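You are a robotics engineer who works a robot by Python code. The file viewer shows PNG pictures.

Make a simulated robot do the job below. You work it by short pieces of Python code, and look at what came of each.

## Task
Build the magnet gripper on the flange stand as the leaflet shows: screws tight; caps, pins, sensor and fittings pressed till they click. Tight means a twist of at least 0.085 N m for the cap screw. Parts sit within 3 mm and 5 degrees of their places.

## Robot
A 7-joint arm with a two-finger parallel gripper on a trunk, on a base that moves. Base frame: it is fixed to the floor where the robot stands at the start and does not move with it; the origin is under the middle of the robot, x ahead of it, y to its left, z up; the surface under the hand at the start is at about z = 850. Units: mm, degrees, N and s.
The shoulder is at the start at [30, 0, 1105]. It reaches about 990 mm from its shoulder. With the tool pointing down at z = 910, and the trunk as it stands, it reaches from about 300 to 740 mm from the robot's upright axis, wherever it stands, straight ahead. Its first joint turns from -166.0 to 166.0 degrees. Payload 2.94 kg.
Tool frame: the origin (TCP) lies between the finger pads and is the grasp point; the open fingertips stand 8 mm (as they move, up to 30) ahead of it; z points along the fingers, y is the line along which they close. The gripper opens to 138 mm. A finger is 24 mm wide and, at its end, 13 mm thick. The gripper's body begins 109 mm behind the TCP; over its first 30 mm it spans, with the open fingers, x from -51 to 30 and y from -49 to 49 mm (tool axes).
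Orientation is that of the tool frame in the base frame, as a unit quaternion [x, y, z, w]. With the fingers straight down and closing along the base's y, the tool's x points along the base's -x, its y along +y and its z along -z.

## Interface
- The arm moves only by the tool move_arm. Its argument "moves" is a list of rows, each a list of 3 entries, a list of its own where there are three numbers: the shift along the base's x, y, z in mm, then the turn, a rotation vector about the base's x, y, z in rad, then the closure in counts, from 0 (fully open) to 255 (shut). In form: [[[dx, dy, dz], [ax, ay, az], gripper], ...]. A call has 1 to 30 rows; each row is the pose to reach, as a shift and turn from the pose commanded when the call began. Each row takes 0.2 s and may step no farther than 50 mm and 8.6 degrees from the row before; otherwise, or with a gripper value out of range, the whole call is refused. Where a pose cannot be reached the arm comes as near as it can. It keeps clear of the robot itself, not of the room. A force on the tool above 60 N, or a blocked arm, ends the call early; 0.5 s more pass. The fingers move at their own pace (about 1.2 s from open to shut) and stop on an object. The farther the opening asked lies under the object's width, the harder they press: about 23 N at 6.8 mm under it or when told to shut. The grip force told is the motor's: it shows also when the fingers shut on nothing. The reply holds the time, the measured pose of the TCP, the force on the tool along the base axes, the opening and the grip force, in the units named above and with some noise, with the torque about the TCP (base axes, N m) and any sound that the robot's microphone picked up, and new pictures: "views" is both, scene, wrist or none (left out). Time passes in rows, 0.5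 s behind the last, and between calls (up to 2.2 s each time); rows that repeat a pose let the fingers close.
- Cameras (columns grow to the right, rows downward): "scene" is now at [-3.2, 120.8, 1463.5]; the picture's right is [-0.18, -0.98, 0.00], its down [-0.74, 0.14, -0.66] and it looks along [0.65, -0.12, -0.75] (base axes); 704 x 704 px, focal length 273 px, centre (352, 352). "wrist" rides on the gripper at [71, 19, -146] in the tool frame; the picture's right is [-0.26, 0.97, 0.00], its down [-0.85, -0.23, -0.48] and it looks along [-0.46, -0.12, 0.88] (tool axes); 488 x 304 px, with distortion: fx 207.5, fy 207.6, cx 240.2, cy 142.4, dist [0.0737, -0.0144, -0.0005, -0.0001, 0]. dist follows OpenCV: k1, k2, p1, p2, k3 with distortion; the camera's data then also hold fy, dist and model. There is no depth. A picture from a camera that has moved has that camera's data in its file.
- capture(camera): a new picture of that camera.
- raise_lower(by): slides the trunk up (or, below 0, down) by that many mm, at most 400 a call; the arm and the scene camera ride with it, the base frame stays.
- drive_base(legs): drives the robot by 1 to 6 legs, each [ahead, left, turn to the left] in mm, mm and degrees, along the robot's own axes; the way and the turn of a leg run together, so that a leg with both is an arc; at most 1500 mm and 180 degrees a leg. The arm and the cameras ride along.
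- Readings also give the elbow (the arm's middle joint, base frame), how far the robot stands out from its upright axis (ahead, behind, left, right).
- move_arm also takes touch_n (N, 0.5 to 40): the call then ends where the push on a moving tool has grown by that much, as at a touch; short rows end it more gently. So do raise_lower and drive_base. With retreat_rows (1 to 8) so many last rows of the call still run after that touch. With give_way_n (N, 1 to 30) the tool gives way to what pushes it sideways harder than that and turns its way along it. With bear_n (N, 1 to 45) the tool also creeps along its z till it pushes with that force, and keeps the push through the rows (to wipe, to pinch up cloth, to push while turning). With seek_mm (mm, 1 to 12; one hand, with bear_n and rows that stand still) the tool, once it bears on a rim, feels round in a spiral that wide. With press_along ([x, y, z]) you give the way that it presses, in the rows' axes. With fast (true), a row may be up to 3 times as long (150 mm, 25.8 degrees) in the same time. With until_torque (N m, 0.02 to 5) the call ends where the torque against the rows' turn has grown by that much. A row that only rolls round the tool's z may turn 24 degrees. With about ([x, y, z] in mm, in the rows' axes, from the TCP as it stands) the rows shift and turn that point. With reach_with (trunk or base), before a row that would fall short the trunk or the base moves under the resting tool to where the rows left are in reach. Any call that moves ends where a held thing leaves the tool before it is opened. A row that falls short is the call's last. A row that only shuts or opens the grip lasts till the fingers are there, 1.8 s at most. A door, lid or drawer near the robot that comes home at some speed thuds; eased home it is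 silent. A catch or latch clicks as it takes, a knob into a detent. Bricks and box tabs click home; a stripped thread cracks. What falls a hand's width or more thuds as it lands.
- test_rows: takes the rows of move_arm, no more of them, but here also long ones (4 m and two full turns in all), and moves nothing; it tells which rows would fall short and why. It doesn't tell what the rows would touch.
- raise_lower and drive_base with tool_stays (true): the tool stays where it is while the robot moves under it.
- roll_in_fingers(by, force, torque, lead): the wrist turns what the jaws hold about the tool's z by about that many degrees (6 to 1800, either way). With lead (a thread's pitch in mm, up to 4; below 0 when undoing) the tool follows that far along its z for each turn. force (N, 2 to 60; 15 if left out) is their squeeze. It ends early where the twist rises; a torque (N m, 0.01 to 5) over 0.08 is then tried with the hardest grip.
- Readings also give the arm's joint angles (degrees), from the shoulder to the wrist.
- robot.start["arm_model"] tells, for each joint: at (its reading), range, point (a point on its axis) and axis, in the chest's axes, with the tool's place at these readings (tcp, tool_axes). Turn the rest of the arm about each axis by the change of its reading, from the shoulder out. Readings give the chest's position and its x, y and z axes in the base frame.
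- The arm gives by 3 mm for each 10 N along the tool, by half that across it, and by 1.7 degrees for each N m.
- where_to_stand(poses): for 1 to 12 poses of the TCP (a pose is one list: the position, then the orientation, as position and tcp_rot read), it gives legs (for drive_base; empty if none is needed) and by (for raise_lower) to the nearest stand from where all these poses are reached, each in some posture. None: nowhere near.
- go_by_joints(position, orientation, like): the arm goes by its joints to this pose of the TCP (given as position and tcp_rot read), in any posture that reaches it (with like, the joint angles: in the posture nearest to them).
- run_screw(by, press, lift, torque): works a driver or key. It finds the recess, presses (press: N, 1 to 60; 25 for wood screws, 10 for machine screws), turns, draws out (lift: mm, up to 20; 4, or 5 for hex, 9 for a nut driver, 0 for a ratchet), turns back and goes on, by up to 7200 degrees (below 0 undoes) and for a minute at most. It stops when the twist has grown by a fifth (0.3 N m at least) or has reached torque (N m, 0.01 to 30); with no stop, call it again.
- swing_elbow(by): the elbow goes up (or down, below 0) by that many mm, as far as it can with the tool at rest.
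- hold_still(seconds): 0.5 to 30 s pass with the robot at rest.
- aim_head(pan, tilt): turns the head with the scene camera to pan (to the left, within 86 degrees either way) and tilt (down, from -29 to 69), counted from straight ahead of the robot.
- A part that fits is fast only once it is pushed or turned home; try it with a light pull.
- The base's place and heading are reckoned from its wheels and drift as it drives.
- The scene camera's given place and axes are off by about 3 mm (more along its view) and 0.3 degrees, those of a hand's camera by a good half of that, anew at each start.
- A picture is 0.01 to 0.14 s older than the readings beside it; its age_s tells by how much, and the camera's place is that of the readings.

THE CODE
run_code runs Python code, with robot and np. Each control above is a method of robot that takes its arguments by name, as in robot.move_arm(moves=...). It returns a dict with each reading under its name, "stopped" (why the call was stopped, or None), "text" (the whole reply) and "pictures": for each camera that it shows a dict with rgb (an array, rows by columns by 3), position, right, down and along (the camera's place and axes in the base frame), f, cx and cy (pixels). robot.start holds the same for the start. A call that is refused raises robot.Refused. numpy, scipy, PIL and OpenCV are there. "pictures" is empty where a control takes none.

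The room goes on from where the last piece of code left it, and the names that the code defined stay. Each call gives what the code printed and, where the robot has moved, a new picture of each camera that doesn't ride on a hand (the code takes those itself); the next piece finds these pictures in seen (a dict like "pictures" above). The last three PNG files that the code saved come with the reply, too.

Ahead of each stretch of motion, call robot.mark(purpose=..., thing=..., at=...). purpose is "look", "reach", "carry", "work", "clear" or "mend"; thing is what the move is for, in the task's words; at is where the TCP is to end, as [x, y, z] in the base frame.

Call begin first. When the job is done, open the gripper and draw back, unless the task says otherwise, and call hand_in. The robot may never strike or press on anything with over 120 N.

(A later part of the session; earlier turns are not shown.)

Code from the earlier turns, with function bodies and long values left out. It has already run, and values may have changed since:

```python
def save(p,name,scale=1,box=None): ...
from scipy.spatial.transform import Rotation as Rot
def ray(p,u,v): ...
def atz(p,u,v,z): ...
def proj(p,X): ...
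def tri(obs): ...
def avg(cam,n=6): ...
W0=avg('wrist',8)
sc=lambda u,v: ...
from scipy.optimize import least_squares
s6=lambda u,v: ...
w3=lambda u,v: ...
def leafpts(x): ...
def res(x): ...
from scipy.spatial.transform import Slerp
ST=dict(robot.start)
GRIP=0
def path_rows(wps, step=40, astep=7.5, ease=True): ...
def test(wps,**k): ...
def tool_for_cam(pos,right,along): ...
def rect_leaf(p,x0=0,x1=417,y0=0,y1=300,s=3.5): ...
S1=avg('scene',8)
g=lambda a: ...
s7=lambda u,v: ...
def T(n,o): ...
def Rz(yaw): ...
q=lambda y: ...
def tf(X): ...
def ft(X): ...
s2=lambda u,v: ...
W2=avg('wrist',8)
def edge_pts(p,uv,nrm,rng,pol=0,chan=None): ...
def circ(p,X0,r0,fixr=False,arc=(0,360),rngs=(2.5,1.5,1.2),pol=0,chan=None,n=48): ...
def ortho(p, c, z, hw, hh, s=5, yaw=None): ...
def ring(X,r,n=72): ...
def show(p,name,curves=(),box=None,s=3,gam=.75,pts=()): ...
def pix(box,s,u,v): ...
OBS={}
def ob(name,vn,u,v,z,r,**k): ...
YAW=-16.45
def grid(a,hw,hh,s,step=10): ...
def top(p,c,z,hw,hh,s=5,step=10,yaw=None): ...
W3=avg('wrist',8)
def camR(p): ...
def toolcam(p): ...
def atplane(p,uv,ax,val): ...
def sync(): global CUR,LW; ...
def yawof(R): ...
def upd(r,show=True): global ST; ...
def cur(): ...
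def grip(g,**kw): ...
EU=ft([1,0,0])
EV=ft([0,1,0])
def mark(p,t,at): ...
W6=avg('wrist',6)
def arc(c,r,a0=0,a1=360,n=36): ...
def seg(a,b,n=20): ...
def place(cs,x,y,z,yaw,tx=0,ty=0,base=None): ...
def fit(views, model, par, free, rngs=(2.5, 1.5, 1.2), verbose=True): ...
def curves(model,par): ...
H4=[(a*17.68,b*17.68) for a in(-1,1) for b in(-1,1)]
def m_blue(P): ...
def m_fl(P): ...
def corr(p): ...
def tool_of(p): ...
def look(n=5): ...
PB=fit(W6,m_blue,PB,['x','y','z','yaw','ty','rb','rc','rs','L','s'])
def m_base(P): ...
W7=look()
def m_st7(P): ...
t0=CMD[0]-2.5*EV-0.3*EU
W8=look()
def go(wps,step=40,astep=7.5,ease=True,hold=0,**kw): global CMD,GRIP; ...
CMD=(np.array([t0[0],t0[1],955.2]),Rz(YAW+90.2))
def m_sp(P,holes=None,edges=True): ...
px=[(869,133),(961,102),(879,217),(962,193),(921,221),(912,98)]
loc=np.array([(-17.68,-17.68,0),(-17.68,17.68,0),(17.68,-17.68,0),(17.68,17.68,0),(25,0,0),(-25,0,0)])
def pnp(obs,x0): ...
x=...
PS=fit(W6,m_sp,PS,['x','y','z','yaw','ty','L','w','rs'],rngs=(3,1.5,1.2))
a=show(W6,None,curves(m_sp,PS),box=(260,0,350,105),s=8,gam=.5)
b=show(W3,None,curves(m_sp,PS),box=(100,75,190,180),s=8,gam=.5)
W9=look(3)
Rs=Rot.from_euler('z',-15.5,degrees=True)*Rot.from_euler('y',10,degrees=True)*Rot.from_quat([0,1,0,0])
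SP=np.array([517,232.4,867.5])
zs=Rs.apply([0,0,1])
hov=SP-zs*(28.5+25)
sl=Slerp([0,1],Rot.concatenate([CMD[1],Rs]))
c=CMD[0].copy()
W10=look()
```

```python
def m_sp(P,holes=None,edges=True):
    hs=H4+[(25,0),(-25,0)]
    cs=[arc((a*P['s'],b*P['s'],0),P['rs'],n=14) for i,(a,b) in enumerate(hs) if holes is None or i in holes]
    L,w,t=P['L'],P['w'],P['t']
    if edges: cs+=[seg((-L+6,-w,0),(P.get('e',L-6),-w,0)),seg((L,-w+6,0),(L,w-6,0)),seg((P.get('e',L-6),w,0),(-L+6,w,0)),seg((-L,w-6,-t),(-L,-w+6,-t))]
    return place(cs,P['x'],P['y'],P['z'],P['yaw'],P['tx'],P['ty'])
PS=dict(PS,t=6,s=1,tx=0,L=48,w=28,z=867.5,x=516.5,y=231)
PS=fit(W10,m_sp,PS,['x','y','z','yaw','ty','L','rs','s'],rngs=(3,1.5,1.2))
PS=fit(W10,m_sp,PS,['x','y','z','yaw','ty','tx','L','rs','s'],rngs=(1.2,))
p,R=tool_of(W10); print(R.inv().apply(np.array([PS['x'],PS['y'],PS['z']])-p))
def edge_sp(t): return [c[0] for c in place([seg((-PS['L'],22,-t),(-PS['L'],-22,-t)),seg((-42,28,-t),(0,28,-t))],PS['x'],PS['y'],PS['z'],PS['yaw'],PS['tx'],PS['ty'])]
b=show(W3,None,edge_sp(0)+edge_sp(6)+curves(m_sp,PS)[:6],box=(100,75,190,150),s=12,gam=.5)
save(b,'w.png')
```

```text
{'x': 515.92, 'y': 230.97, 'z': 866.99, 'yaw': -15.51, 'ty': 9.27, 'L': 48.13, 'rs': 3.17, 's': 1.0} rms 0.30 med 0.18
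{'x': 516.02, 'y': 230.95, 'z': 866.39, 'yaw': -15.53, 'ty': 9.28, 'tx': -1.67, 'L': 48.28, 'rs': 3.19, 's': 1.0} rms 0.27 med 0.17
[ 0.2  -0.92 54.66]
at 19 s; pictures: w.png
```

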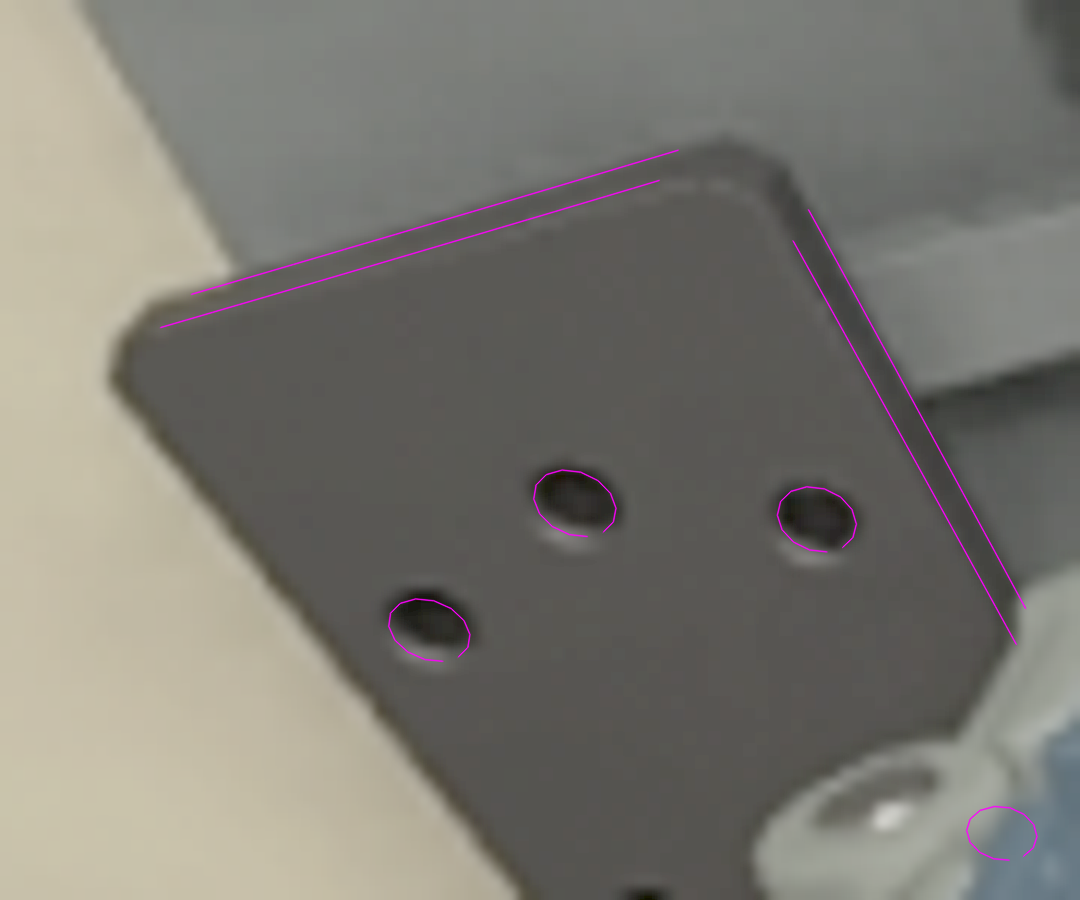

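```python
Rs2=Rot.from_euler('z',-15.45,degrees=True)*Rot.from_euler('y',9.3,degrees=True)*Rot.from_quat([0,1,0,0])
tg=np.array([515.95,230.95,866.8])-Rs2.apply([0,0,23.5])
go([(tg,Rs2)],touch_n=8)
grip(255)
W11=look(3)
P=fit(W11,m_sp,dict(PS,tx=0),['x','y','z','yaw','ty'],rngs=(3,1.5,1.2))
p,R=tool_of(W11); hold=R.inv().apply(np.array([P['x'],P['y'],P['z']])-p); print(hold)
assert 52<ST['width']<60 and 20<hold[2]<26
FL=np.array([458.1,45.3,923.])
Rp=Rz(73.7); tgt=FL-Rp.apply(hold)*[1,1,0]; tgt[2]=979
mark('carry','spacer',[tgt[0],tgt[1],965])
c=CMD[0].copy(); sl=Slerp([0,1],Rot.concatenate([CMD[1],Rp]))
go([(c+[0,0,15],),(c+[-3,-5,65],sl(.1)),(c+(tgt-c)*[.3,.3,0]+[0,0,100],sl(.4)),(c+(tgt-c)*[.8,.8,0]+[0,0,100],sl(.85)),(tgt,Rp)],astep=8.4)
W12=look()
show(W12,'w.png',box=(155,0,315,200),s=6,gam=.55)
```

```text
t 20.4 P [520.15 230.93 888.36] yaw -15.48 zaxis [-8.96  2.38] (read [520.2, 229.2, 889.6] ) F [0.5, 0.2, -0.1] T [0.0, 0.0, -0.03] w 69.5 0.1 J [-22.7, 44.0, -0.6, 82.8, 6.9, 60.7, 33.9] stopped: None
   err [ 0.54  0.99 -1.63] [-0.09  0.04 -0.01]
t 21.4 P [519.81 229.65 889.44] yaw -15.40 zaxis [-8.81  2.43] (read [519.9, 229.2, 889.3] ) F [0.5, 0.4, -0.2] T [-0.03, 0.0, -0.04] w 56.1 22.5 J [-22.7, 43.9, -0.6, 83.0, 6.9, 60.6, 33.9] stopped: None
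   mean force [0.09, -0.11, -0.27]
   err [ 0.2  -0.29 -0.55] [-0.03 -0.12  0.05]
{'x': 516.83, 'y': 230.52, 'z': 866.11, 'yaw': -15.45, 'ty': 10.26} rms 0.24 med 0.16
[-0.65  0.05 23.52]
t 24.9 P [458.35  44.42 978.39] yaw 73.74 zaxis [-0.14 -0.1 ] (read [458.1, 43.6, 977.9] ) F [0.0, -0.4, -0.6] T [0.0, -0.01, -0.01] w 56.1 23.3 J [4.5, 16.9, 12.0, 111.7, -4.5, 52.0, -63.9] stopped: None
   err [ 0.38 -0.24 -0.61] [-0.1   0.14  0.04]
at 25 s; pictures: scene, w.png
```

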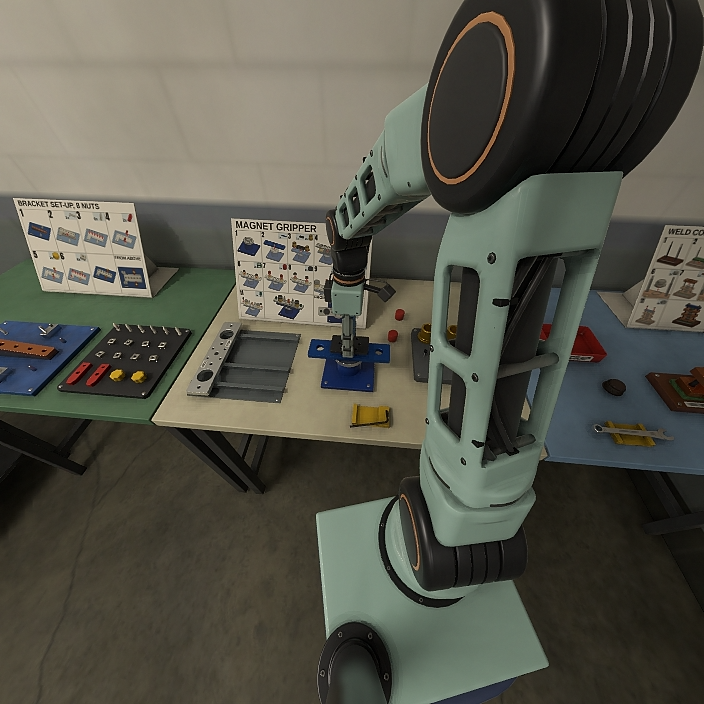

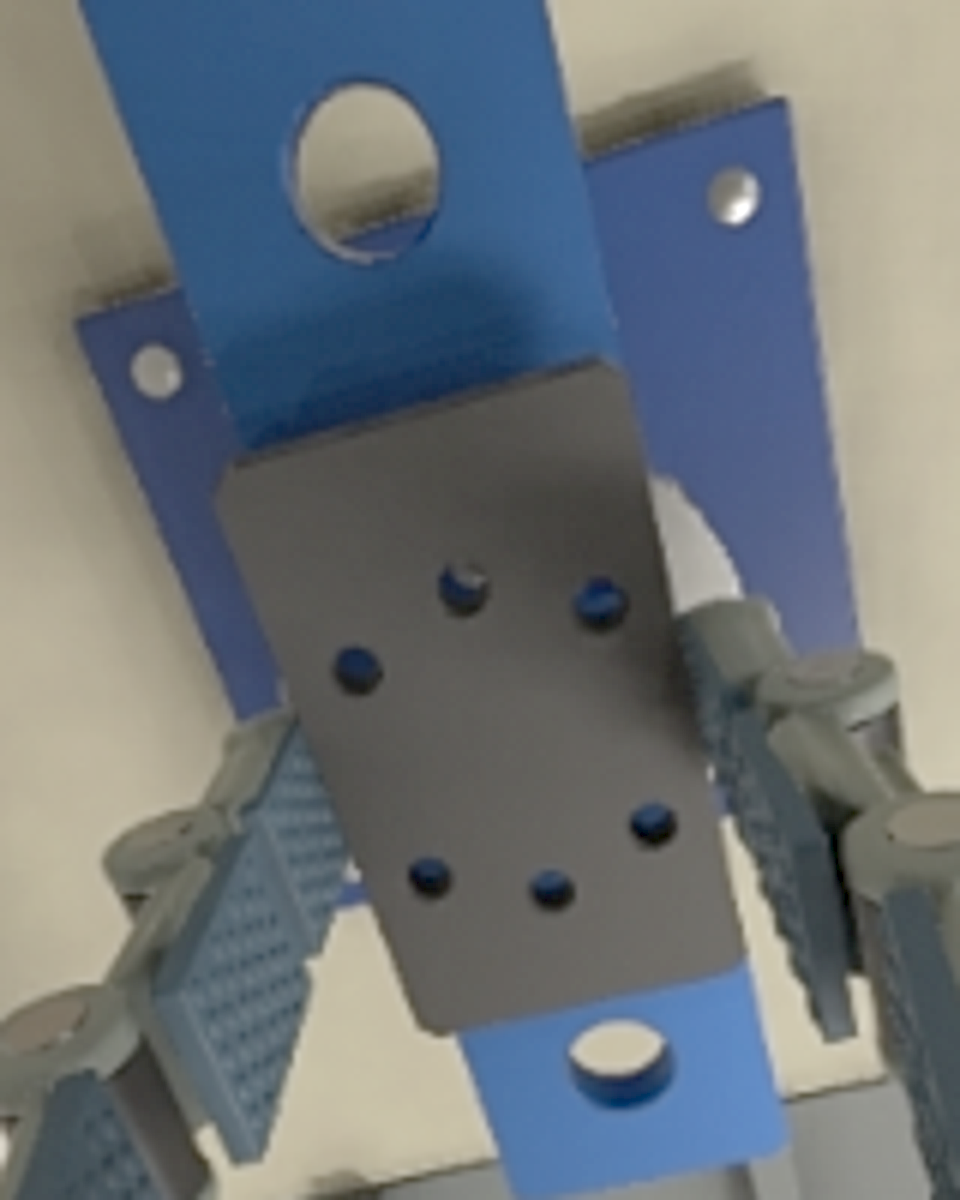

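```python
def m_blue2(P):
    cs=[arc((P['L'],0,0),P['rc']),arc((-P['L'],0,0),P['rc'])]
    cs+=[seg((-92,-P['w'],0),(-45,-P['w'],0)),seg((-45,P['w'],0),(-88,P['w'],0)),seg((72,-P['w'],0),(98,-P['w'],0),10),seg((98,P['w'],0),(72,P['w'],0),10)]
    return place(cs,P['x'],P['y'],P['z'],P['yaw'],P['tx'],P['ty'])
Q=fit(W12,m_blue2,dict(PB,x=FL[0],y=FL[1],z=933,yaw=73.7,ty=0,L=76.1),['x','y','z','yaw'])
p,R=tool_of(W12); c0=p+R.apply(hold)
P=fit(W12,m_sp,dict(PS,x=c0[0],y=c0[1],z=c0[2],yaw=73.7,tx=0,ty=0,t=7),['x','y','z','yaw','ty'])
print(tf([P['x']-Q['x'],P['y']-Q['y'],0]),P['yaw']-Q['yaw'])
Q9=fit(W9,m_blue,dict(PB,x=FL[0],y=FL[1],z=933,yaw=73.7,ty=0,L=76.1),['x','y','z','yaw','ty'])
show(W12,'w.png',curves(m_blue2,Q)+curves(m_sp,P),box=(155,0,315,200),s=6,gam=.55)
```

```text
{'x': 458.02, 'y': 46.56, 'z': 933.87, 'yaw': 73.75} rms 0.34 med 0.20
{'x': 458.22, 'y': 45.1, 'z': 955.93, 'yaw': 73.52, 'ty': 2.64} rms 0.38 med 0.28
[ 0.61 -1.34  0.  ] -0.230604493657097
{'x': 458.17, 'y': 45.64, 'z': 934.16, 'yaw': 73.72, 'ty': -0.08} rms 0.48 med 0.24
at 25 s; pictures: w.png
```

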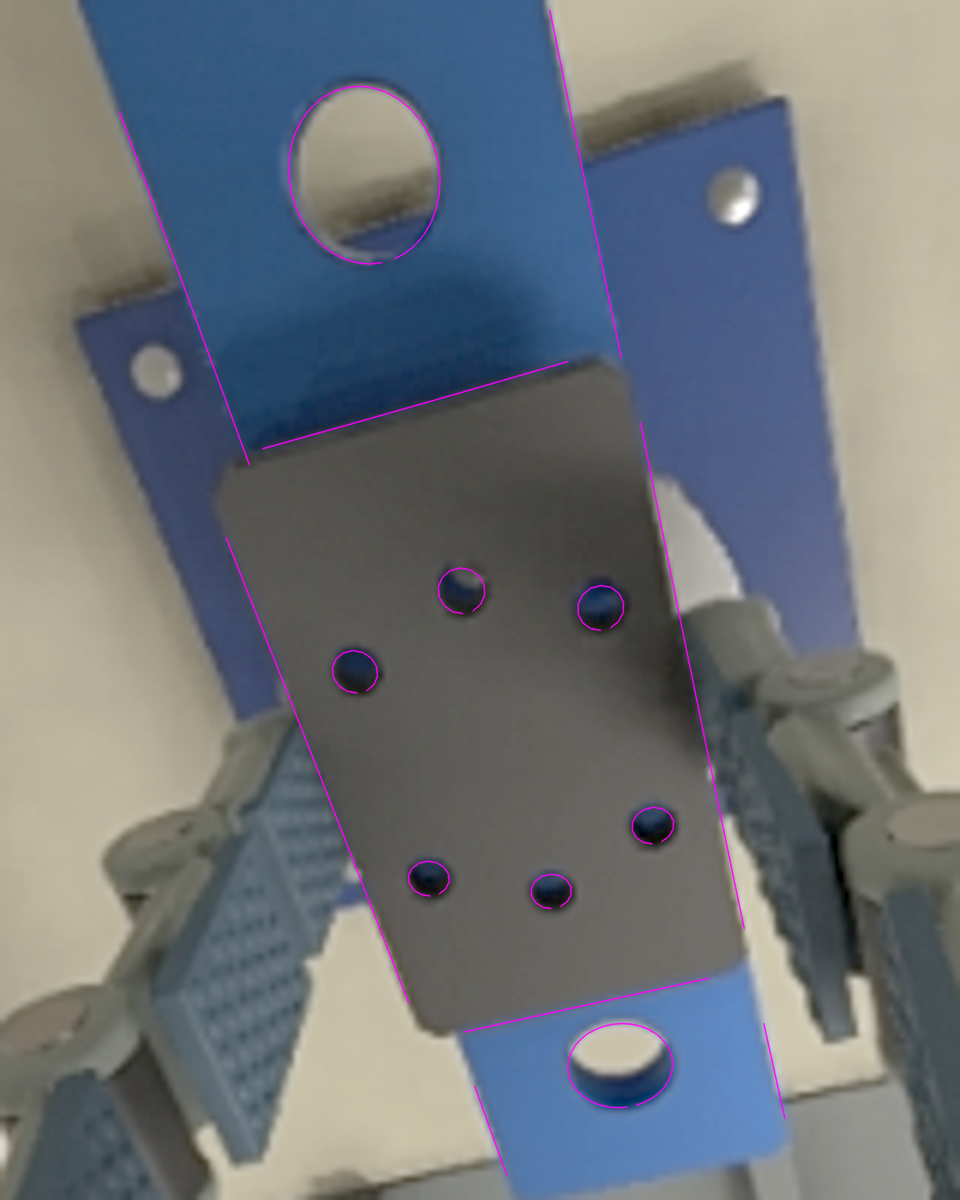

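```python
t0=CMD[0]+0.9*EV-0.4*EU
r=go([(t0+[0,0,-4],Rz(73.8)),(t0+[0,0,-17],)],touch_n=6,step=4)
W13=look()
show(W13,'w.png',box=(155,0,315,200),s=6,gam=.55)
```

```text
t 26.4 P [457.74  45.1  965.68] yaw 74.18 zaxis [-0.12  0.05] (read [457.3, 44.5, 965.5] ) F [-0.1, 0.1, 5.0] T [0.16, -0.03, 0.04] w 56.1 22.2 J [4.4, 18.0, 12.0, 112.6, -4.7, 49.9, -64.1] stopped: None
   err [-0.1  -0.54  3.68] [0.05 0.12 0.38]
at 26 s; pictures: scene, w.png
```

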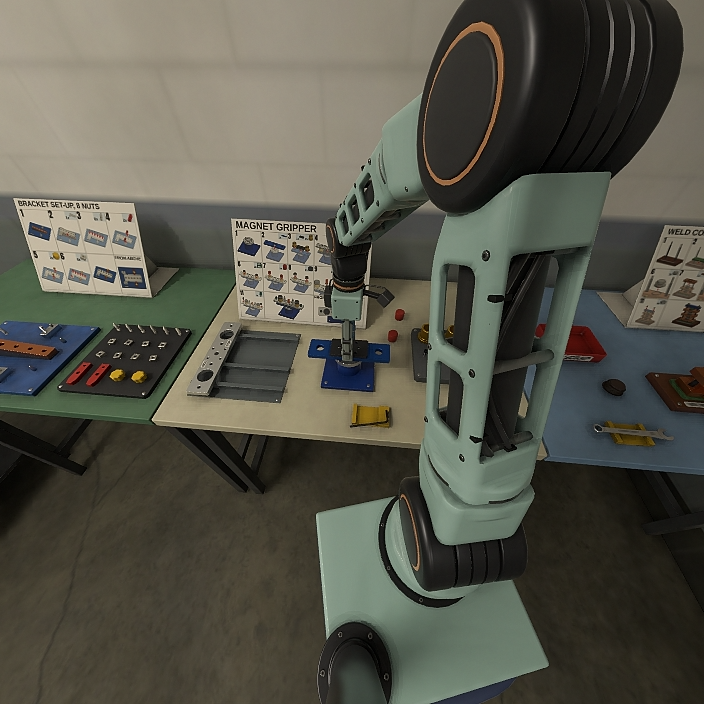

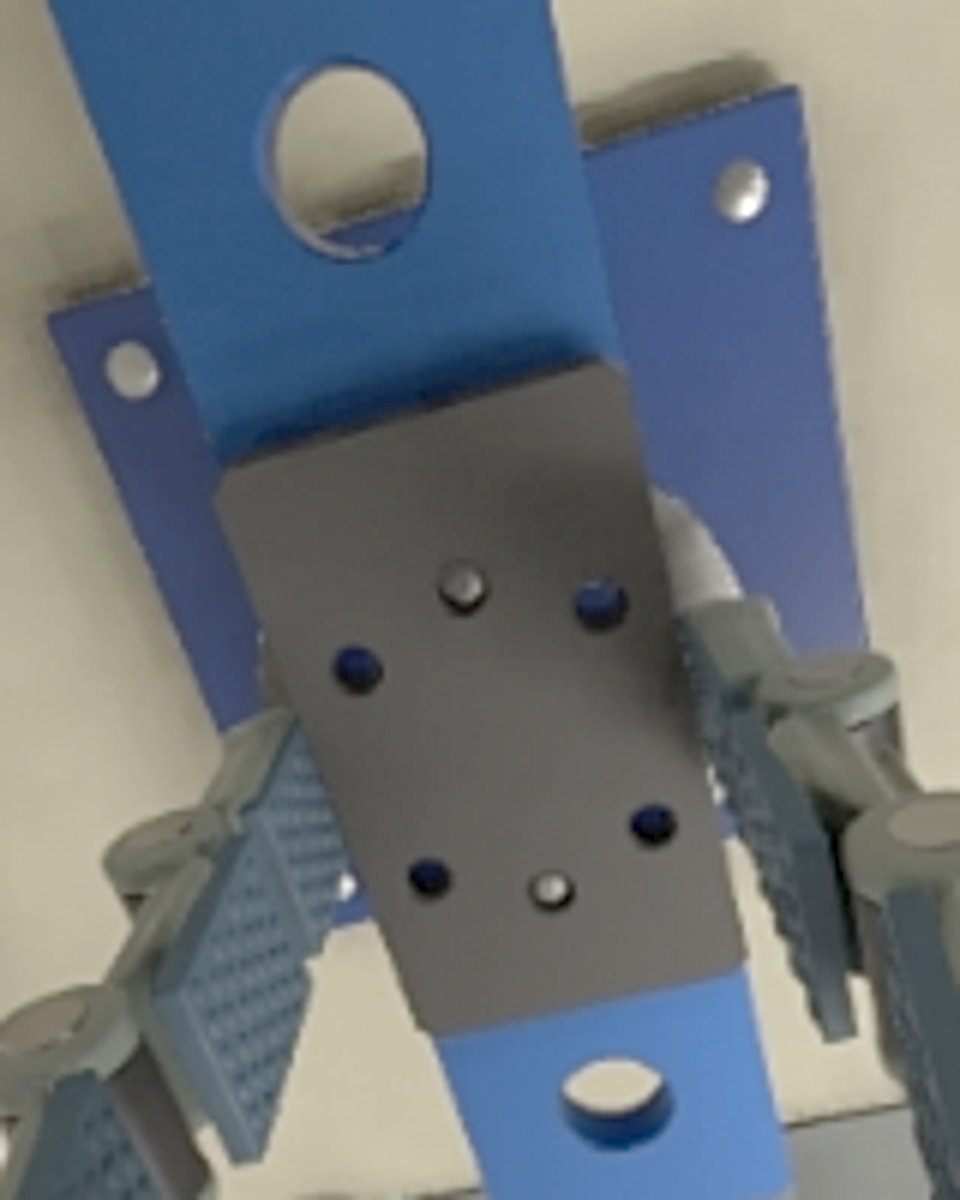

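```python
def T(n,o): 
    X,e=tri(o); print(n,X,e,tf(X-FL)); return X
T('cup1 top',[(W6,*w3(152,645)),(W0,*w3(314,487))])
T('cup2 top',[(W6,*w3(22,677)),(W0,*w3(200,487))])
T('tray scr',[(W6,*w3(72,350)),(W0,*w3(334,280))])
T('screw1 top',[(W6,*w3(106,508)),(W0,*w3(315,389))])
T('screw2 top',[(W6,*w3(33,525)),(W0,*w3(254,388))])
T('cap2',[(W6,*w3(33,745)),(W0,*w3(124,551))])
T('red1',[(W6,*w3(378,557)),(W7,*w3(222,25))])
a=show(W6,None,box=(0,95,150,275),s=6,gam=.6)
save(a,'w.png')
S2=avg('scene',4); show(S1,'s.png',box=(405,285,525,395),s=8)
show(W0,'w0.png',box=(0,80,180,200),s=7,gam=.6)
```

```text
cup1 top [ 515.58 -204.3   906.42] [1.1, 1.1] [ 125.81 -223.11  -16.58]
cup2 top [ 496.21 -281.35  903.3 ] [1.2, 1.2] [ 129.05 -302.48  -19.7 ]
tray scr [ 389.47 -136.63  863.9 ] [0.2, 0.2] [ -14.3  -193.92  -59.1 ]
screw1 top [ 451.95 -177.66  884.18] [0.2, 0.2] [  57.24 -215.58  -38.82]
screw2 top [ 440.78 -216.41  883.44] [0.6, 0.6] [  57.5  -255.91  -39.56]
cap2 [ 550.36 -426.4   856.99] [1.9, 1.9] [ 222.06 -426.27  -66.01]
red1 [ 550.   -108.76  870.29] [2.0, 2.0] [ 131.76 -121.73  -52.71]
at 26 s; pictures: w.png, s.png, w0.png
```

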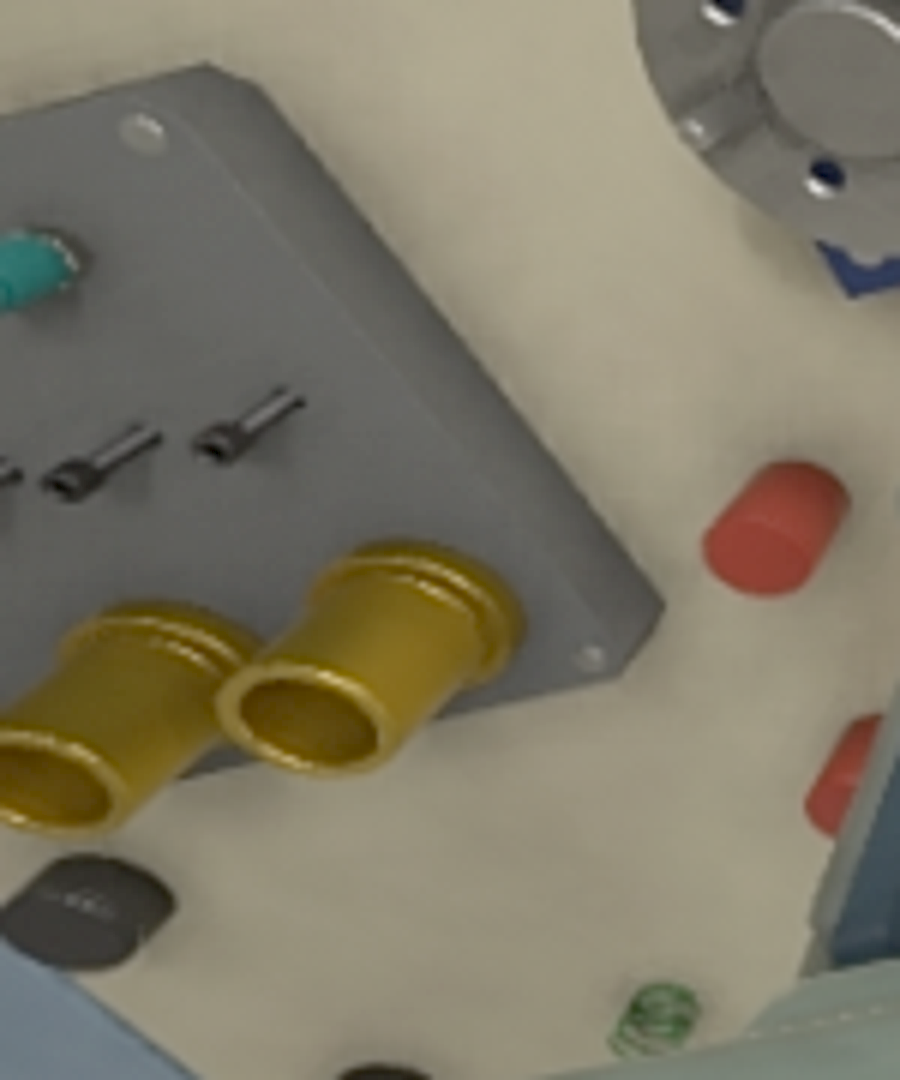

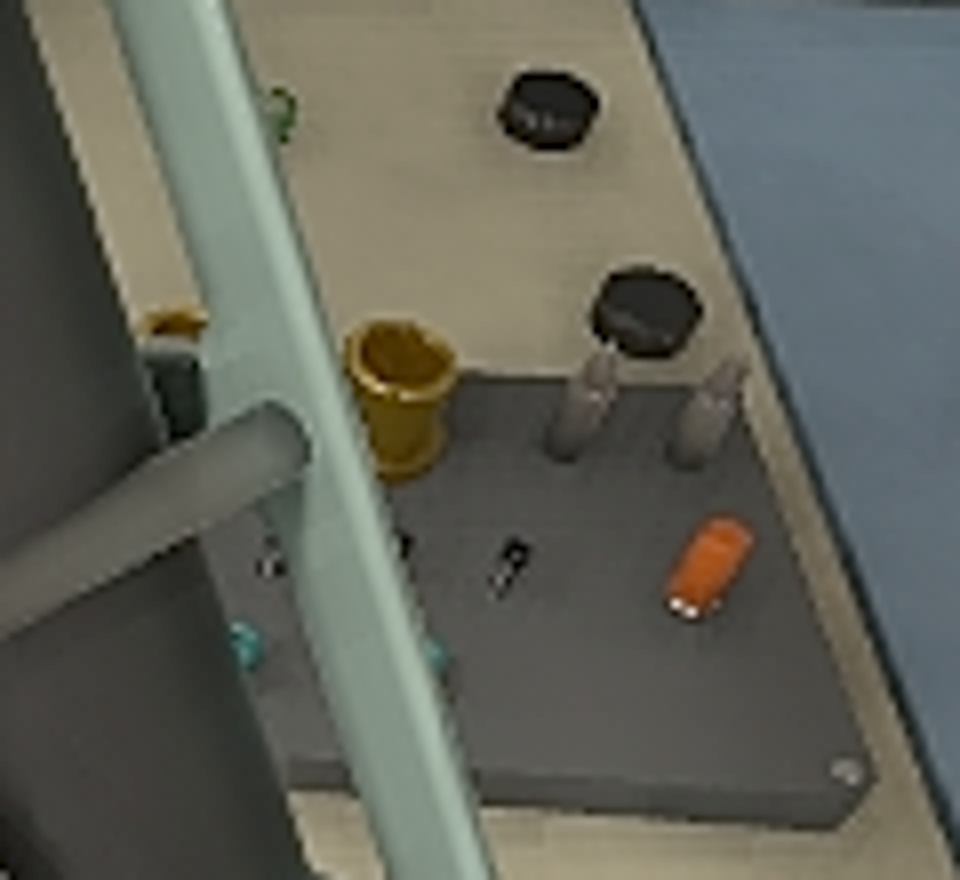

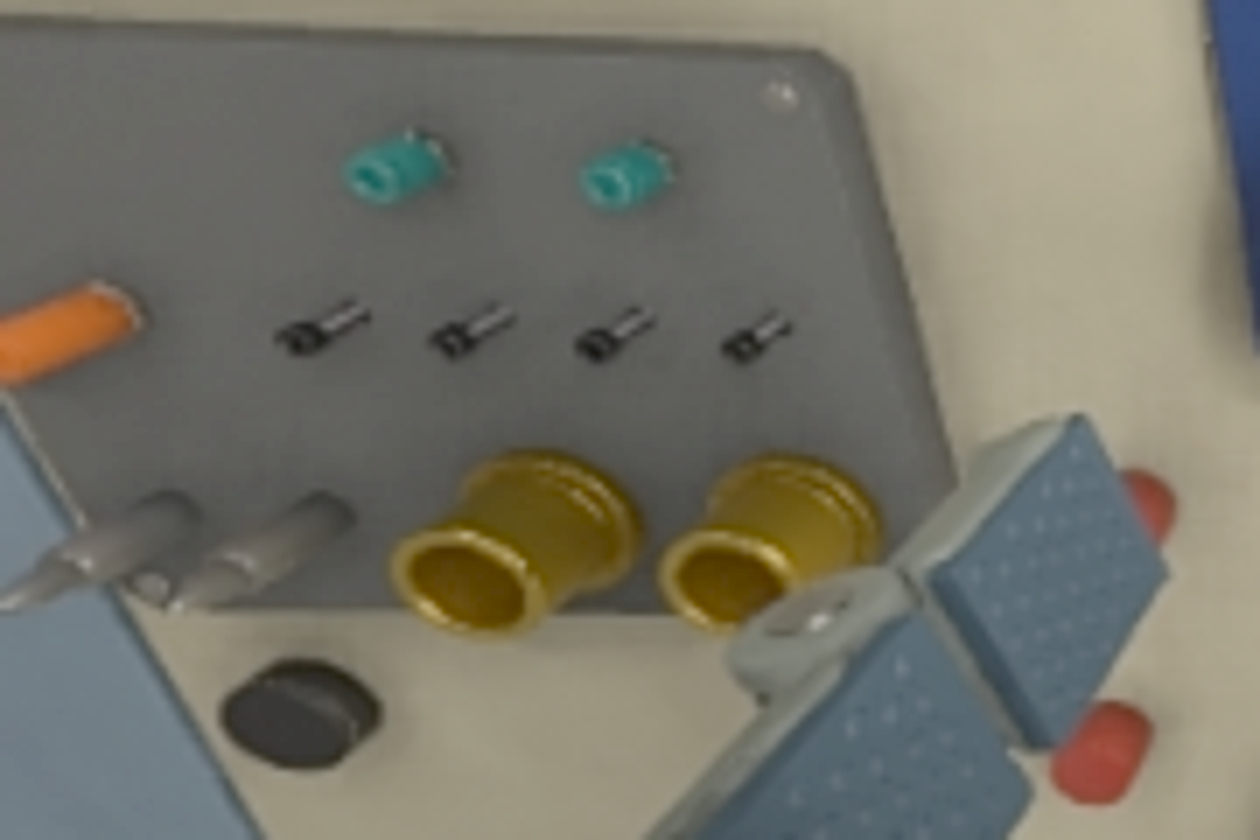

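```python
C1=atz(W6,*w3(152,645),914); C2=atz(W6,*w3(22,677),914); print(C1,C2)
mark('clear','spacer',CMD[0]+[0,0,30])
go([(CMD[0]+[0,0,2.5],None,130)],hold=2,ease=False)
W14=look(3)
c=CMD[0].copy(); hov=np.array([C1[0],C1[1],965])
mark('reach','cup',[C1[0],C1[1],923])
go([(c+[0,0,28],),(c+(hov-c)*[.5,.5,0]+[0,0,30],None,145),(hov,Rz(73.6),148)])
W15=look()
show(W14,'w0.png',box=(155,0,315,200),s=4,gam=.55)
show(W15,'w.png',s=3,gam=.6)
```

```text
[ 514.6  -193.59  914.  ] [ 495.25 -262.82  914.  ]
t 27.1 P [457.67  45.08 965.52] yaw 74.18 zaxis [-0.1   0.08] (read [457.3, 44.5, 965.3] ) F [-0.2, -0.2, 0.0] T [0.01, 0.01, -0.01] w 67.8 0.0 J [4.5, 17.9, 12.1, 112.7, -4.6, 49.8, -64.1] stopped: None
   mean force [-0.07, 0.34, -0.05]
   err [-0.16 -0.56  1.02] [0.08 0.1  0.38]
t 29.5 P [ 513.66 -193.34  966.52] yaw 73.69 zaxis [-0.04  0.04] (read [514.6, -194.0, 964.5] ) F [0.3, 0.5, 0.9] T [0.02, 0.0, -0.01] w 57.7 0.1 J [25.8, 30.1, 5.3, 93.0, -3.0, 57.1, -93.2] stopped: None
   err [-0.94  0.24  1.52] [0.04 0.04 0.09]
at 30 s; pictures: scene, w0.png, w.png
```

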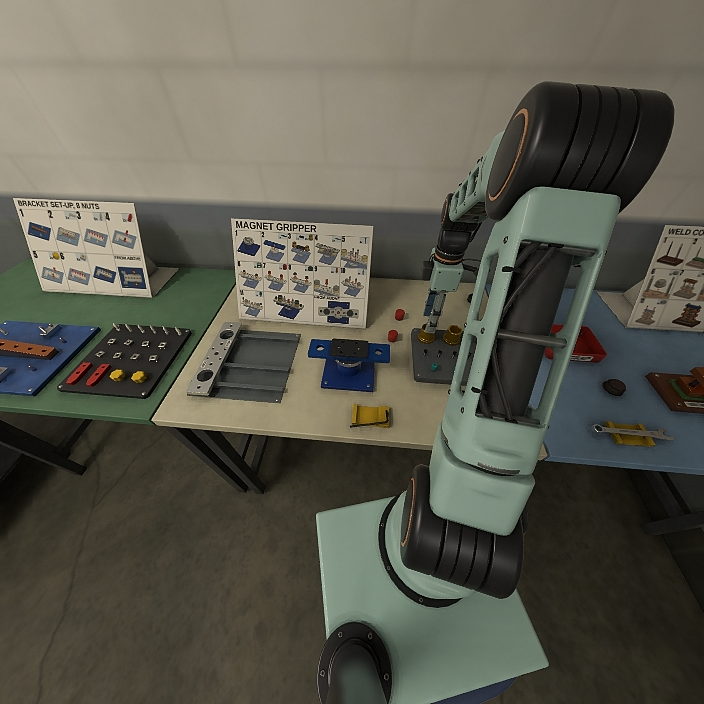

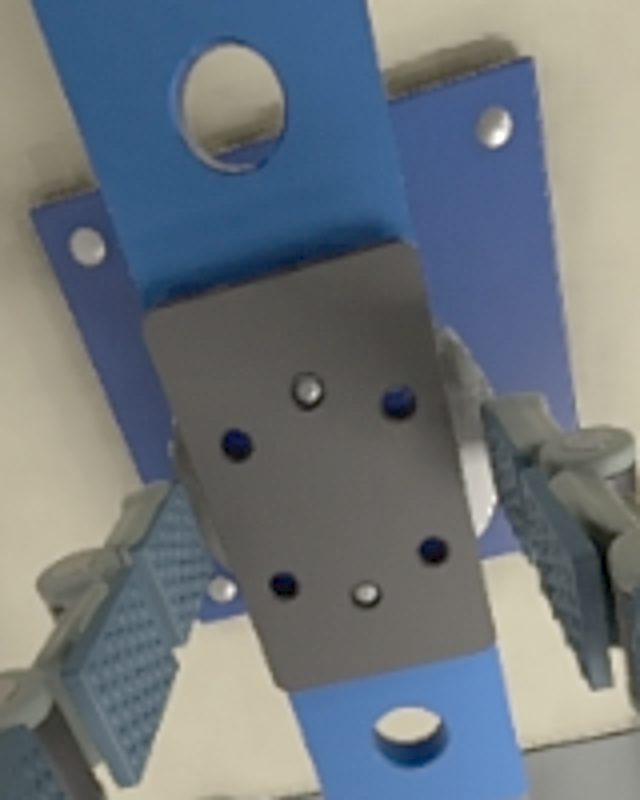

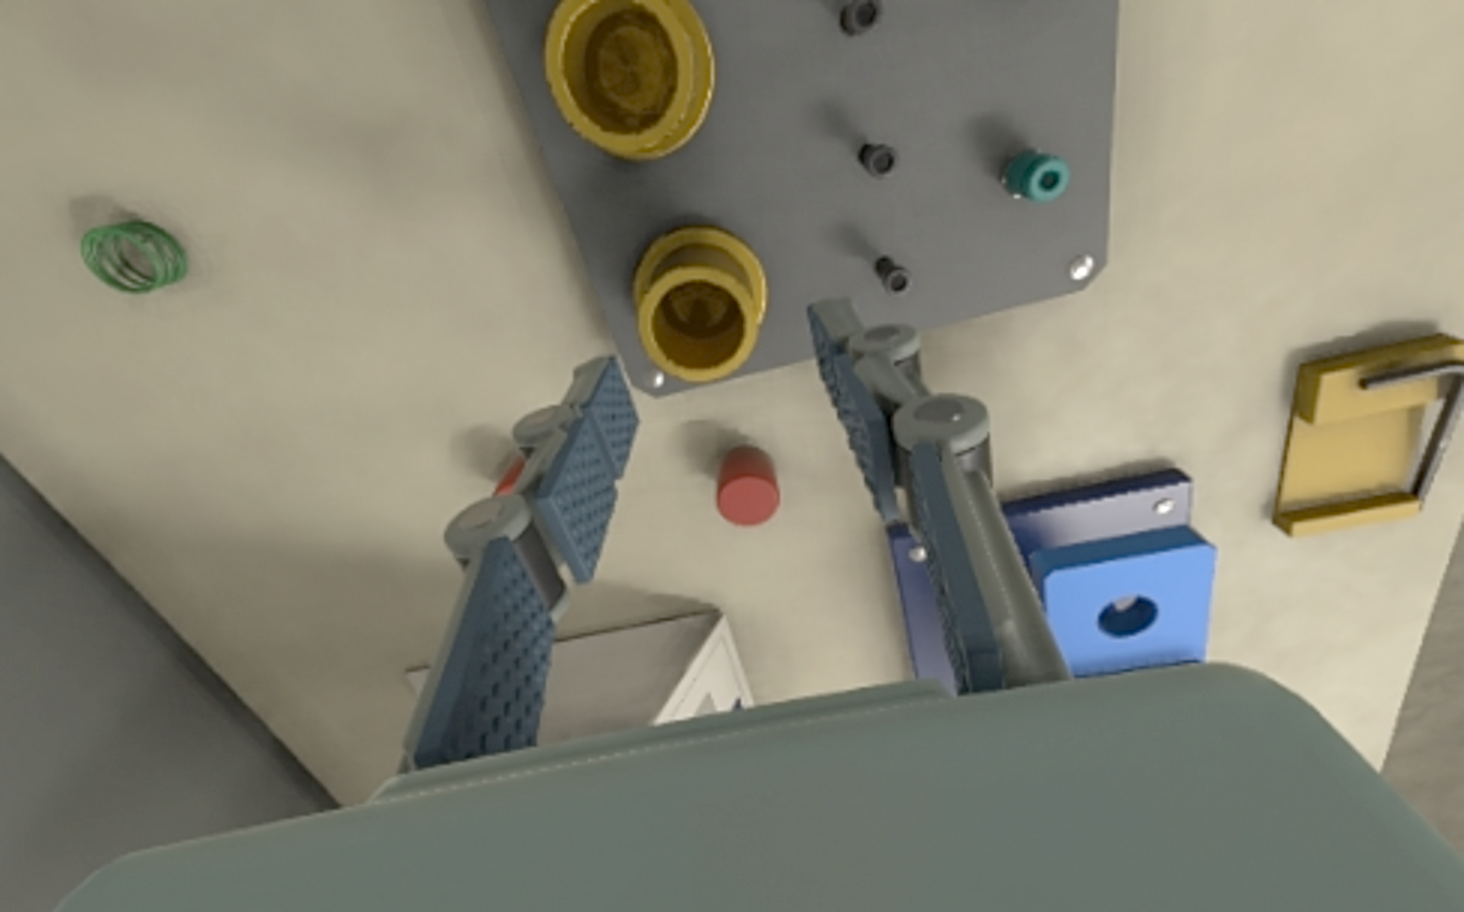

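```python
T('cup1 top',[(W6,*w3(152,645)),(W0,*w3(314,487)),(W15,*w3(697,324))])
T('cup2 top',[(W6,*w3(22,677)),(W0,*w3(200,487)),(W15,*w3(620,70))])
T('tray scr',[(W6,*w3(72,350)),(W0,*w3(334,280)),(W15,*w3(1081,267))])
T('screw1 top',[(W6,*w3(106,508)),(W0,*w3(315,389)),(W15,*w3(897,281))])
T('screw2 top',[(W6,*w3(33,525)),(W0,*w3(254,388)),(W15,*w3(881,161))])
T('screw3 top',[(W0,*w3(192,387)),(W15,*w3(862,15))])
T('fit1 top',[(W0,*w3(261,320)),(W15,*w3(1048,178))])
T('red1',[(W6,*w3(378,557)),(W15,*w3(748,499))])
T('spring1',[(W6,*w3(327,795)),(W15,*w3(135,257))])
def m_cup(P):
    a=P.get('az',0)
    cs=[arc((0,0,0),P['ro'],a-80,a+80,30),arc((0,0,0),P['ri'],0,360,48),arc((0,0,-P['h']),P['rf'],a+100,a+260,30)]
    return place(cs,P['x'],P['y'],P['z'],0)
def azim(p,X): d=np.array(X[:2])-p['position'][:2]; return np.degrees(np.arctan2(d[1],d[0]))
X=atz(W15,*w3(697,324),912)
PCu=dict(x=X[0],y=X[1],z=912,ro=20,ri=15.5,rf=25,h=40,az=azim(W15,X))
PCu=fit(W15,m_cup,PCu,['x','y','ro','ri','rf','h'],rngs=(3,1.5,1.2))
show(W15,'w.png',curves(m_cup,PCu),box=(170,0,310,140),s=9,gam=.6)
```

```text
cup1 top [ 515.63 -200.53  909.66] [0.2, 2.6, 2.4] [ 124.79 -219.48  -13.34]
cup2 top [ 495.34 -272.99  908.93] [1.0, 2.8, 1.9] [ 125.85 -294.71  -14.07]
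tray scr [ 389.94 -131.35  869.77] [1.1, 1.6, 0.8] [ -15.34 -188.72  -53.23]
screw1 top [ 451.68 -171.2   890.15] [1.0, 2.0, 1.4] [  55.15 -209.45  -32.85]
screw2 top [ 440.62 -209.71  888.98] [1.2, 1.9, 1.2] [  55.45 -249.52  -34.02]
screw3 top [ 429.89 -248.02  890.21] [1.1, 1.1] [  56.   -289.31  -32.79]
fit1 top [ 398.73 -176.26  891.71] [0.2, 0.2] [   5.8  -229.3   -31.29]
red1 [ 549.46 -105.97  872.14] [2.0, 2.0] [ 130.46 -119.2   -50.86]
spring1 [ 699.61 -320.01  854.53] [2.5, 2.5] [ 335.07 -281.97  -68.47]
{'x': 517.7, 'y': -199.62, 'ro': 19.79, 'ri': 15.62, 'rf': 25.39, 'h': 32.96} rms 0.21 med 0.09
at 30 s; pictures: w.png
```

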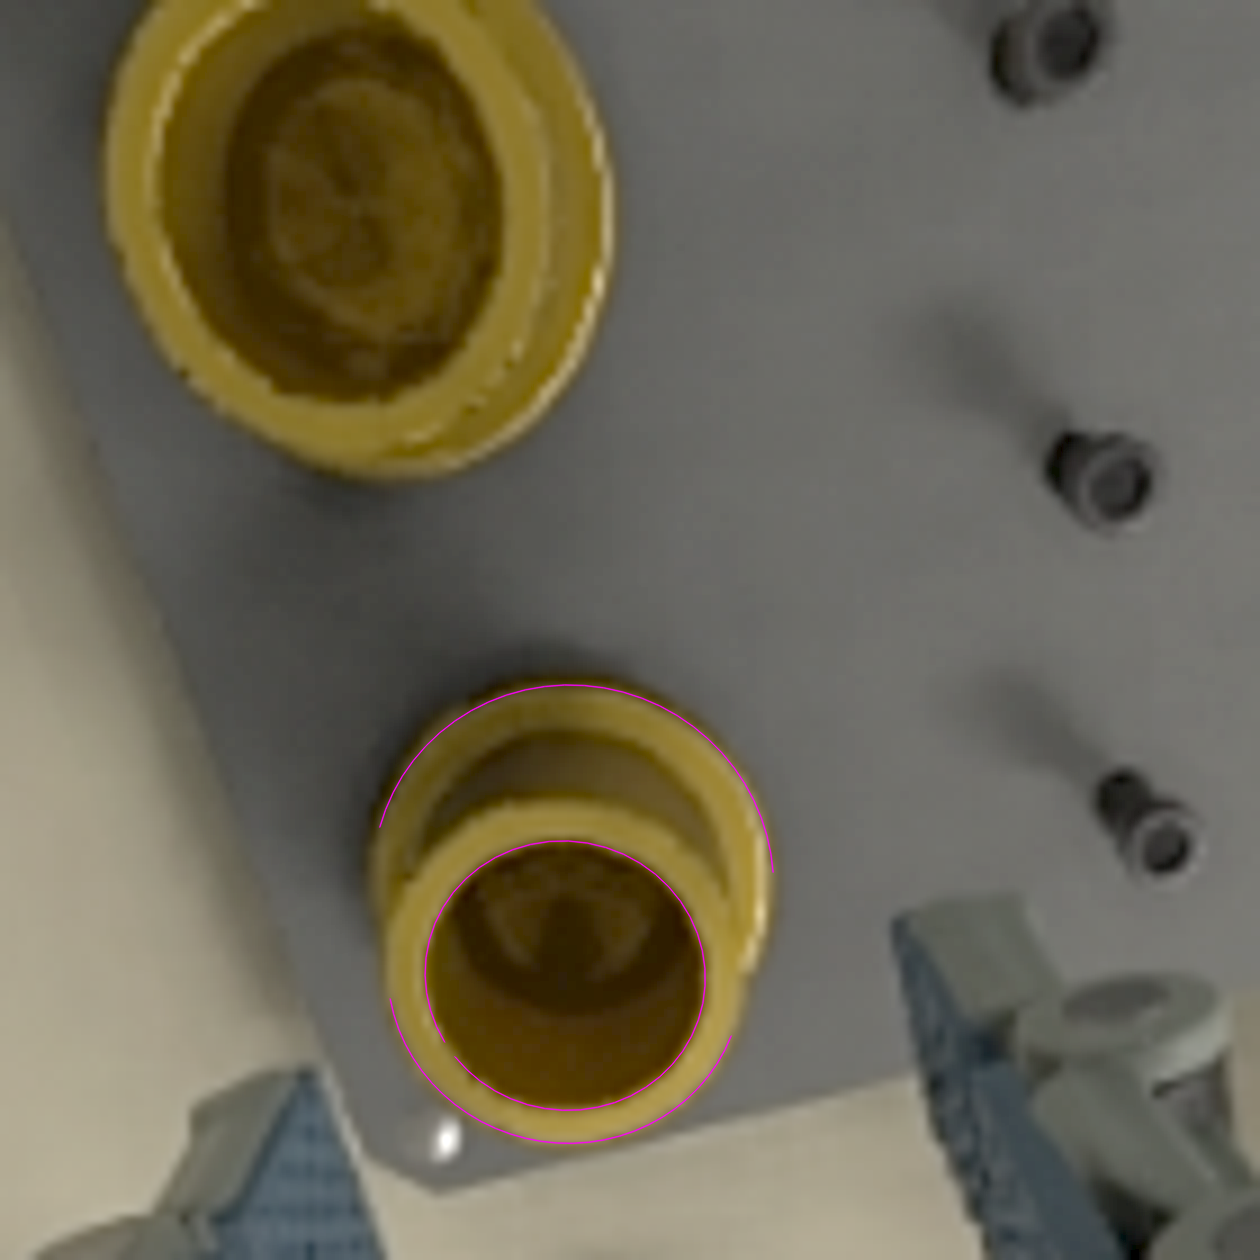

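```python
def aim(X,R,off):
    # commanded TCP so that the tool-frame point off lands on X (X as seen in the last picture)
    return np.array(X)-R.apply(off)
PCu=fit(W15,m_cup,dict(PCu,z=910),['x','y','ro','ri','rf','h'])
tg=np.array([PCu['x'],PCu['y'],917.5]); print(tg)
go([(tg+[0,0,30],),(tg,)],touch_n=8) if False else go([(tg+[0,0,28],),(tg,)],step=25)
grip(255)
W16=look(3)
wd=ST['width']; assert 36<wd<43
p,R=tool_of(W16)
def m_cupH(P):
    a=P.get('az',0)
    cs=[arc((0,0,0),P['ro'],a-45,a+45,24),arc((0,0,0),P['ri'],0,360,48),arc((0,0,-P['h']),P['rf'],a+125,a+235,30)]
    return place(cs,P['x'],P['y'],P['z'],0)
P=fit(W16,m_cupH,dict(PCu,az=azim(W16,tg)),['x','y','z','h'],rngs=(3,1.5,1.2))
hold=R.inv().apply(np.array([P['x'],P['y'],P['z']])-p); print(hold)
FL=np.array([458.1,46.0,923.]); YA=-16.27; AV=Rz(YA).apply([0,1,0]); AU=-Rz(YA).apply([1,0,0])
Rp=Rz(73.7); tgt=FL+76.1*AV-Rp.apply(hold)*[1,1,0]; tgt[2]=999
mark('carry','cup',[tgt[0],tgt[1],981])
c=CMD[0].copy()
go([(c+[0,0,8],),(c+[0,0,25],),(c+(tgt-c)*[.06,.06,0]+[0,0,60],),(c+(tgt-c)*[.2,.2,0]+[0,0,90],),(c+(tgt-c)*[.85,.85,0]+[0,0,92],Rp),(tgt,Rp)])
W17=look()
show(W17,'w.png',box=(155,0,315,200),s=6,gam=.6)
```

```text
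{'x': 518.13, 'y': -199.07, 'ro': 19.97, 'ri': 15.79, 'rf': 25.64, 'h': 33.32} rms 0.21 med 0.09
[ 518.13 -199.07  917.5 ]
t 30.7 P [ 518.93 -199.73  916.58] yaw 73.78 zaxis [0.1 0.1] (read [518.8, -199.9, 916.9] ) F [0.5, -0.2, -0.4] T [0.01, 0.03, -0.04] w 57.7 0.0 J [25.9, 34.8, 5.0, 93.9, -3.6, 51.4, -93.2] stopped: None
   err [ 0.79 -0.66 -0.92] [ 0.1  -0.1   0.18]
t 31.7 P [ 518.77 -199.79  916.79] yaw 73.78 zaxis [0.16 0.08] (read [518.6, -199.9, 917.1] ) F [0.6, 0.0, -0.4] T [0.0, -0.01, 0.0] w 40.1 22.7 J [25.9, 34.8, 5.0, 94.0, -3.6, 51.3, -93.2] stopped: None
   mean force [-0.32, 0.12, -0.13]
   err [ 0.63 -0.72 -0.71] [ 0.08 -0.16  0.18]
{'x': 518.71, 'y': -199.47, 'z': 908.97, 'h': 34.11} rms 0.26 med 0.14
[-0.28  0.16  7.83]
t 34.9 P [477.97 119.66 997.87] yaw 73.60 zaxis [-0.24  0.03] (read [478.6, 118.6, 998.7] ) F [0.0, 0.3, -2.0] T [0.0, 0.05, -0.02] w 40.1 23.2 J [-2.8, 20.1, 14.6, 103.6, -5.9, 57.2, -53.9] stopped: None
   err [-1.53  0.93 -1.13] [ 0.03  0.24 -0.1 ]
at 35 s; pictures: scene, w.png
```

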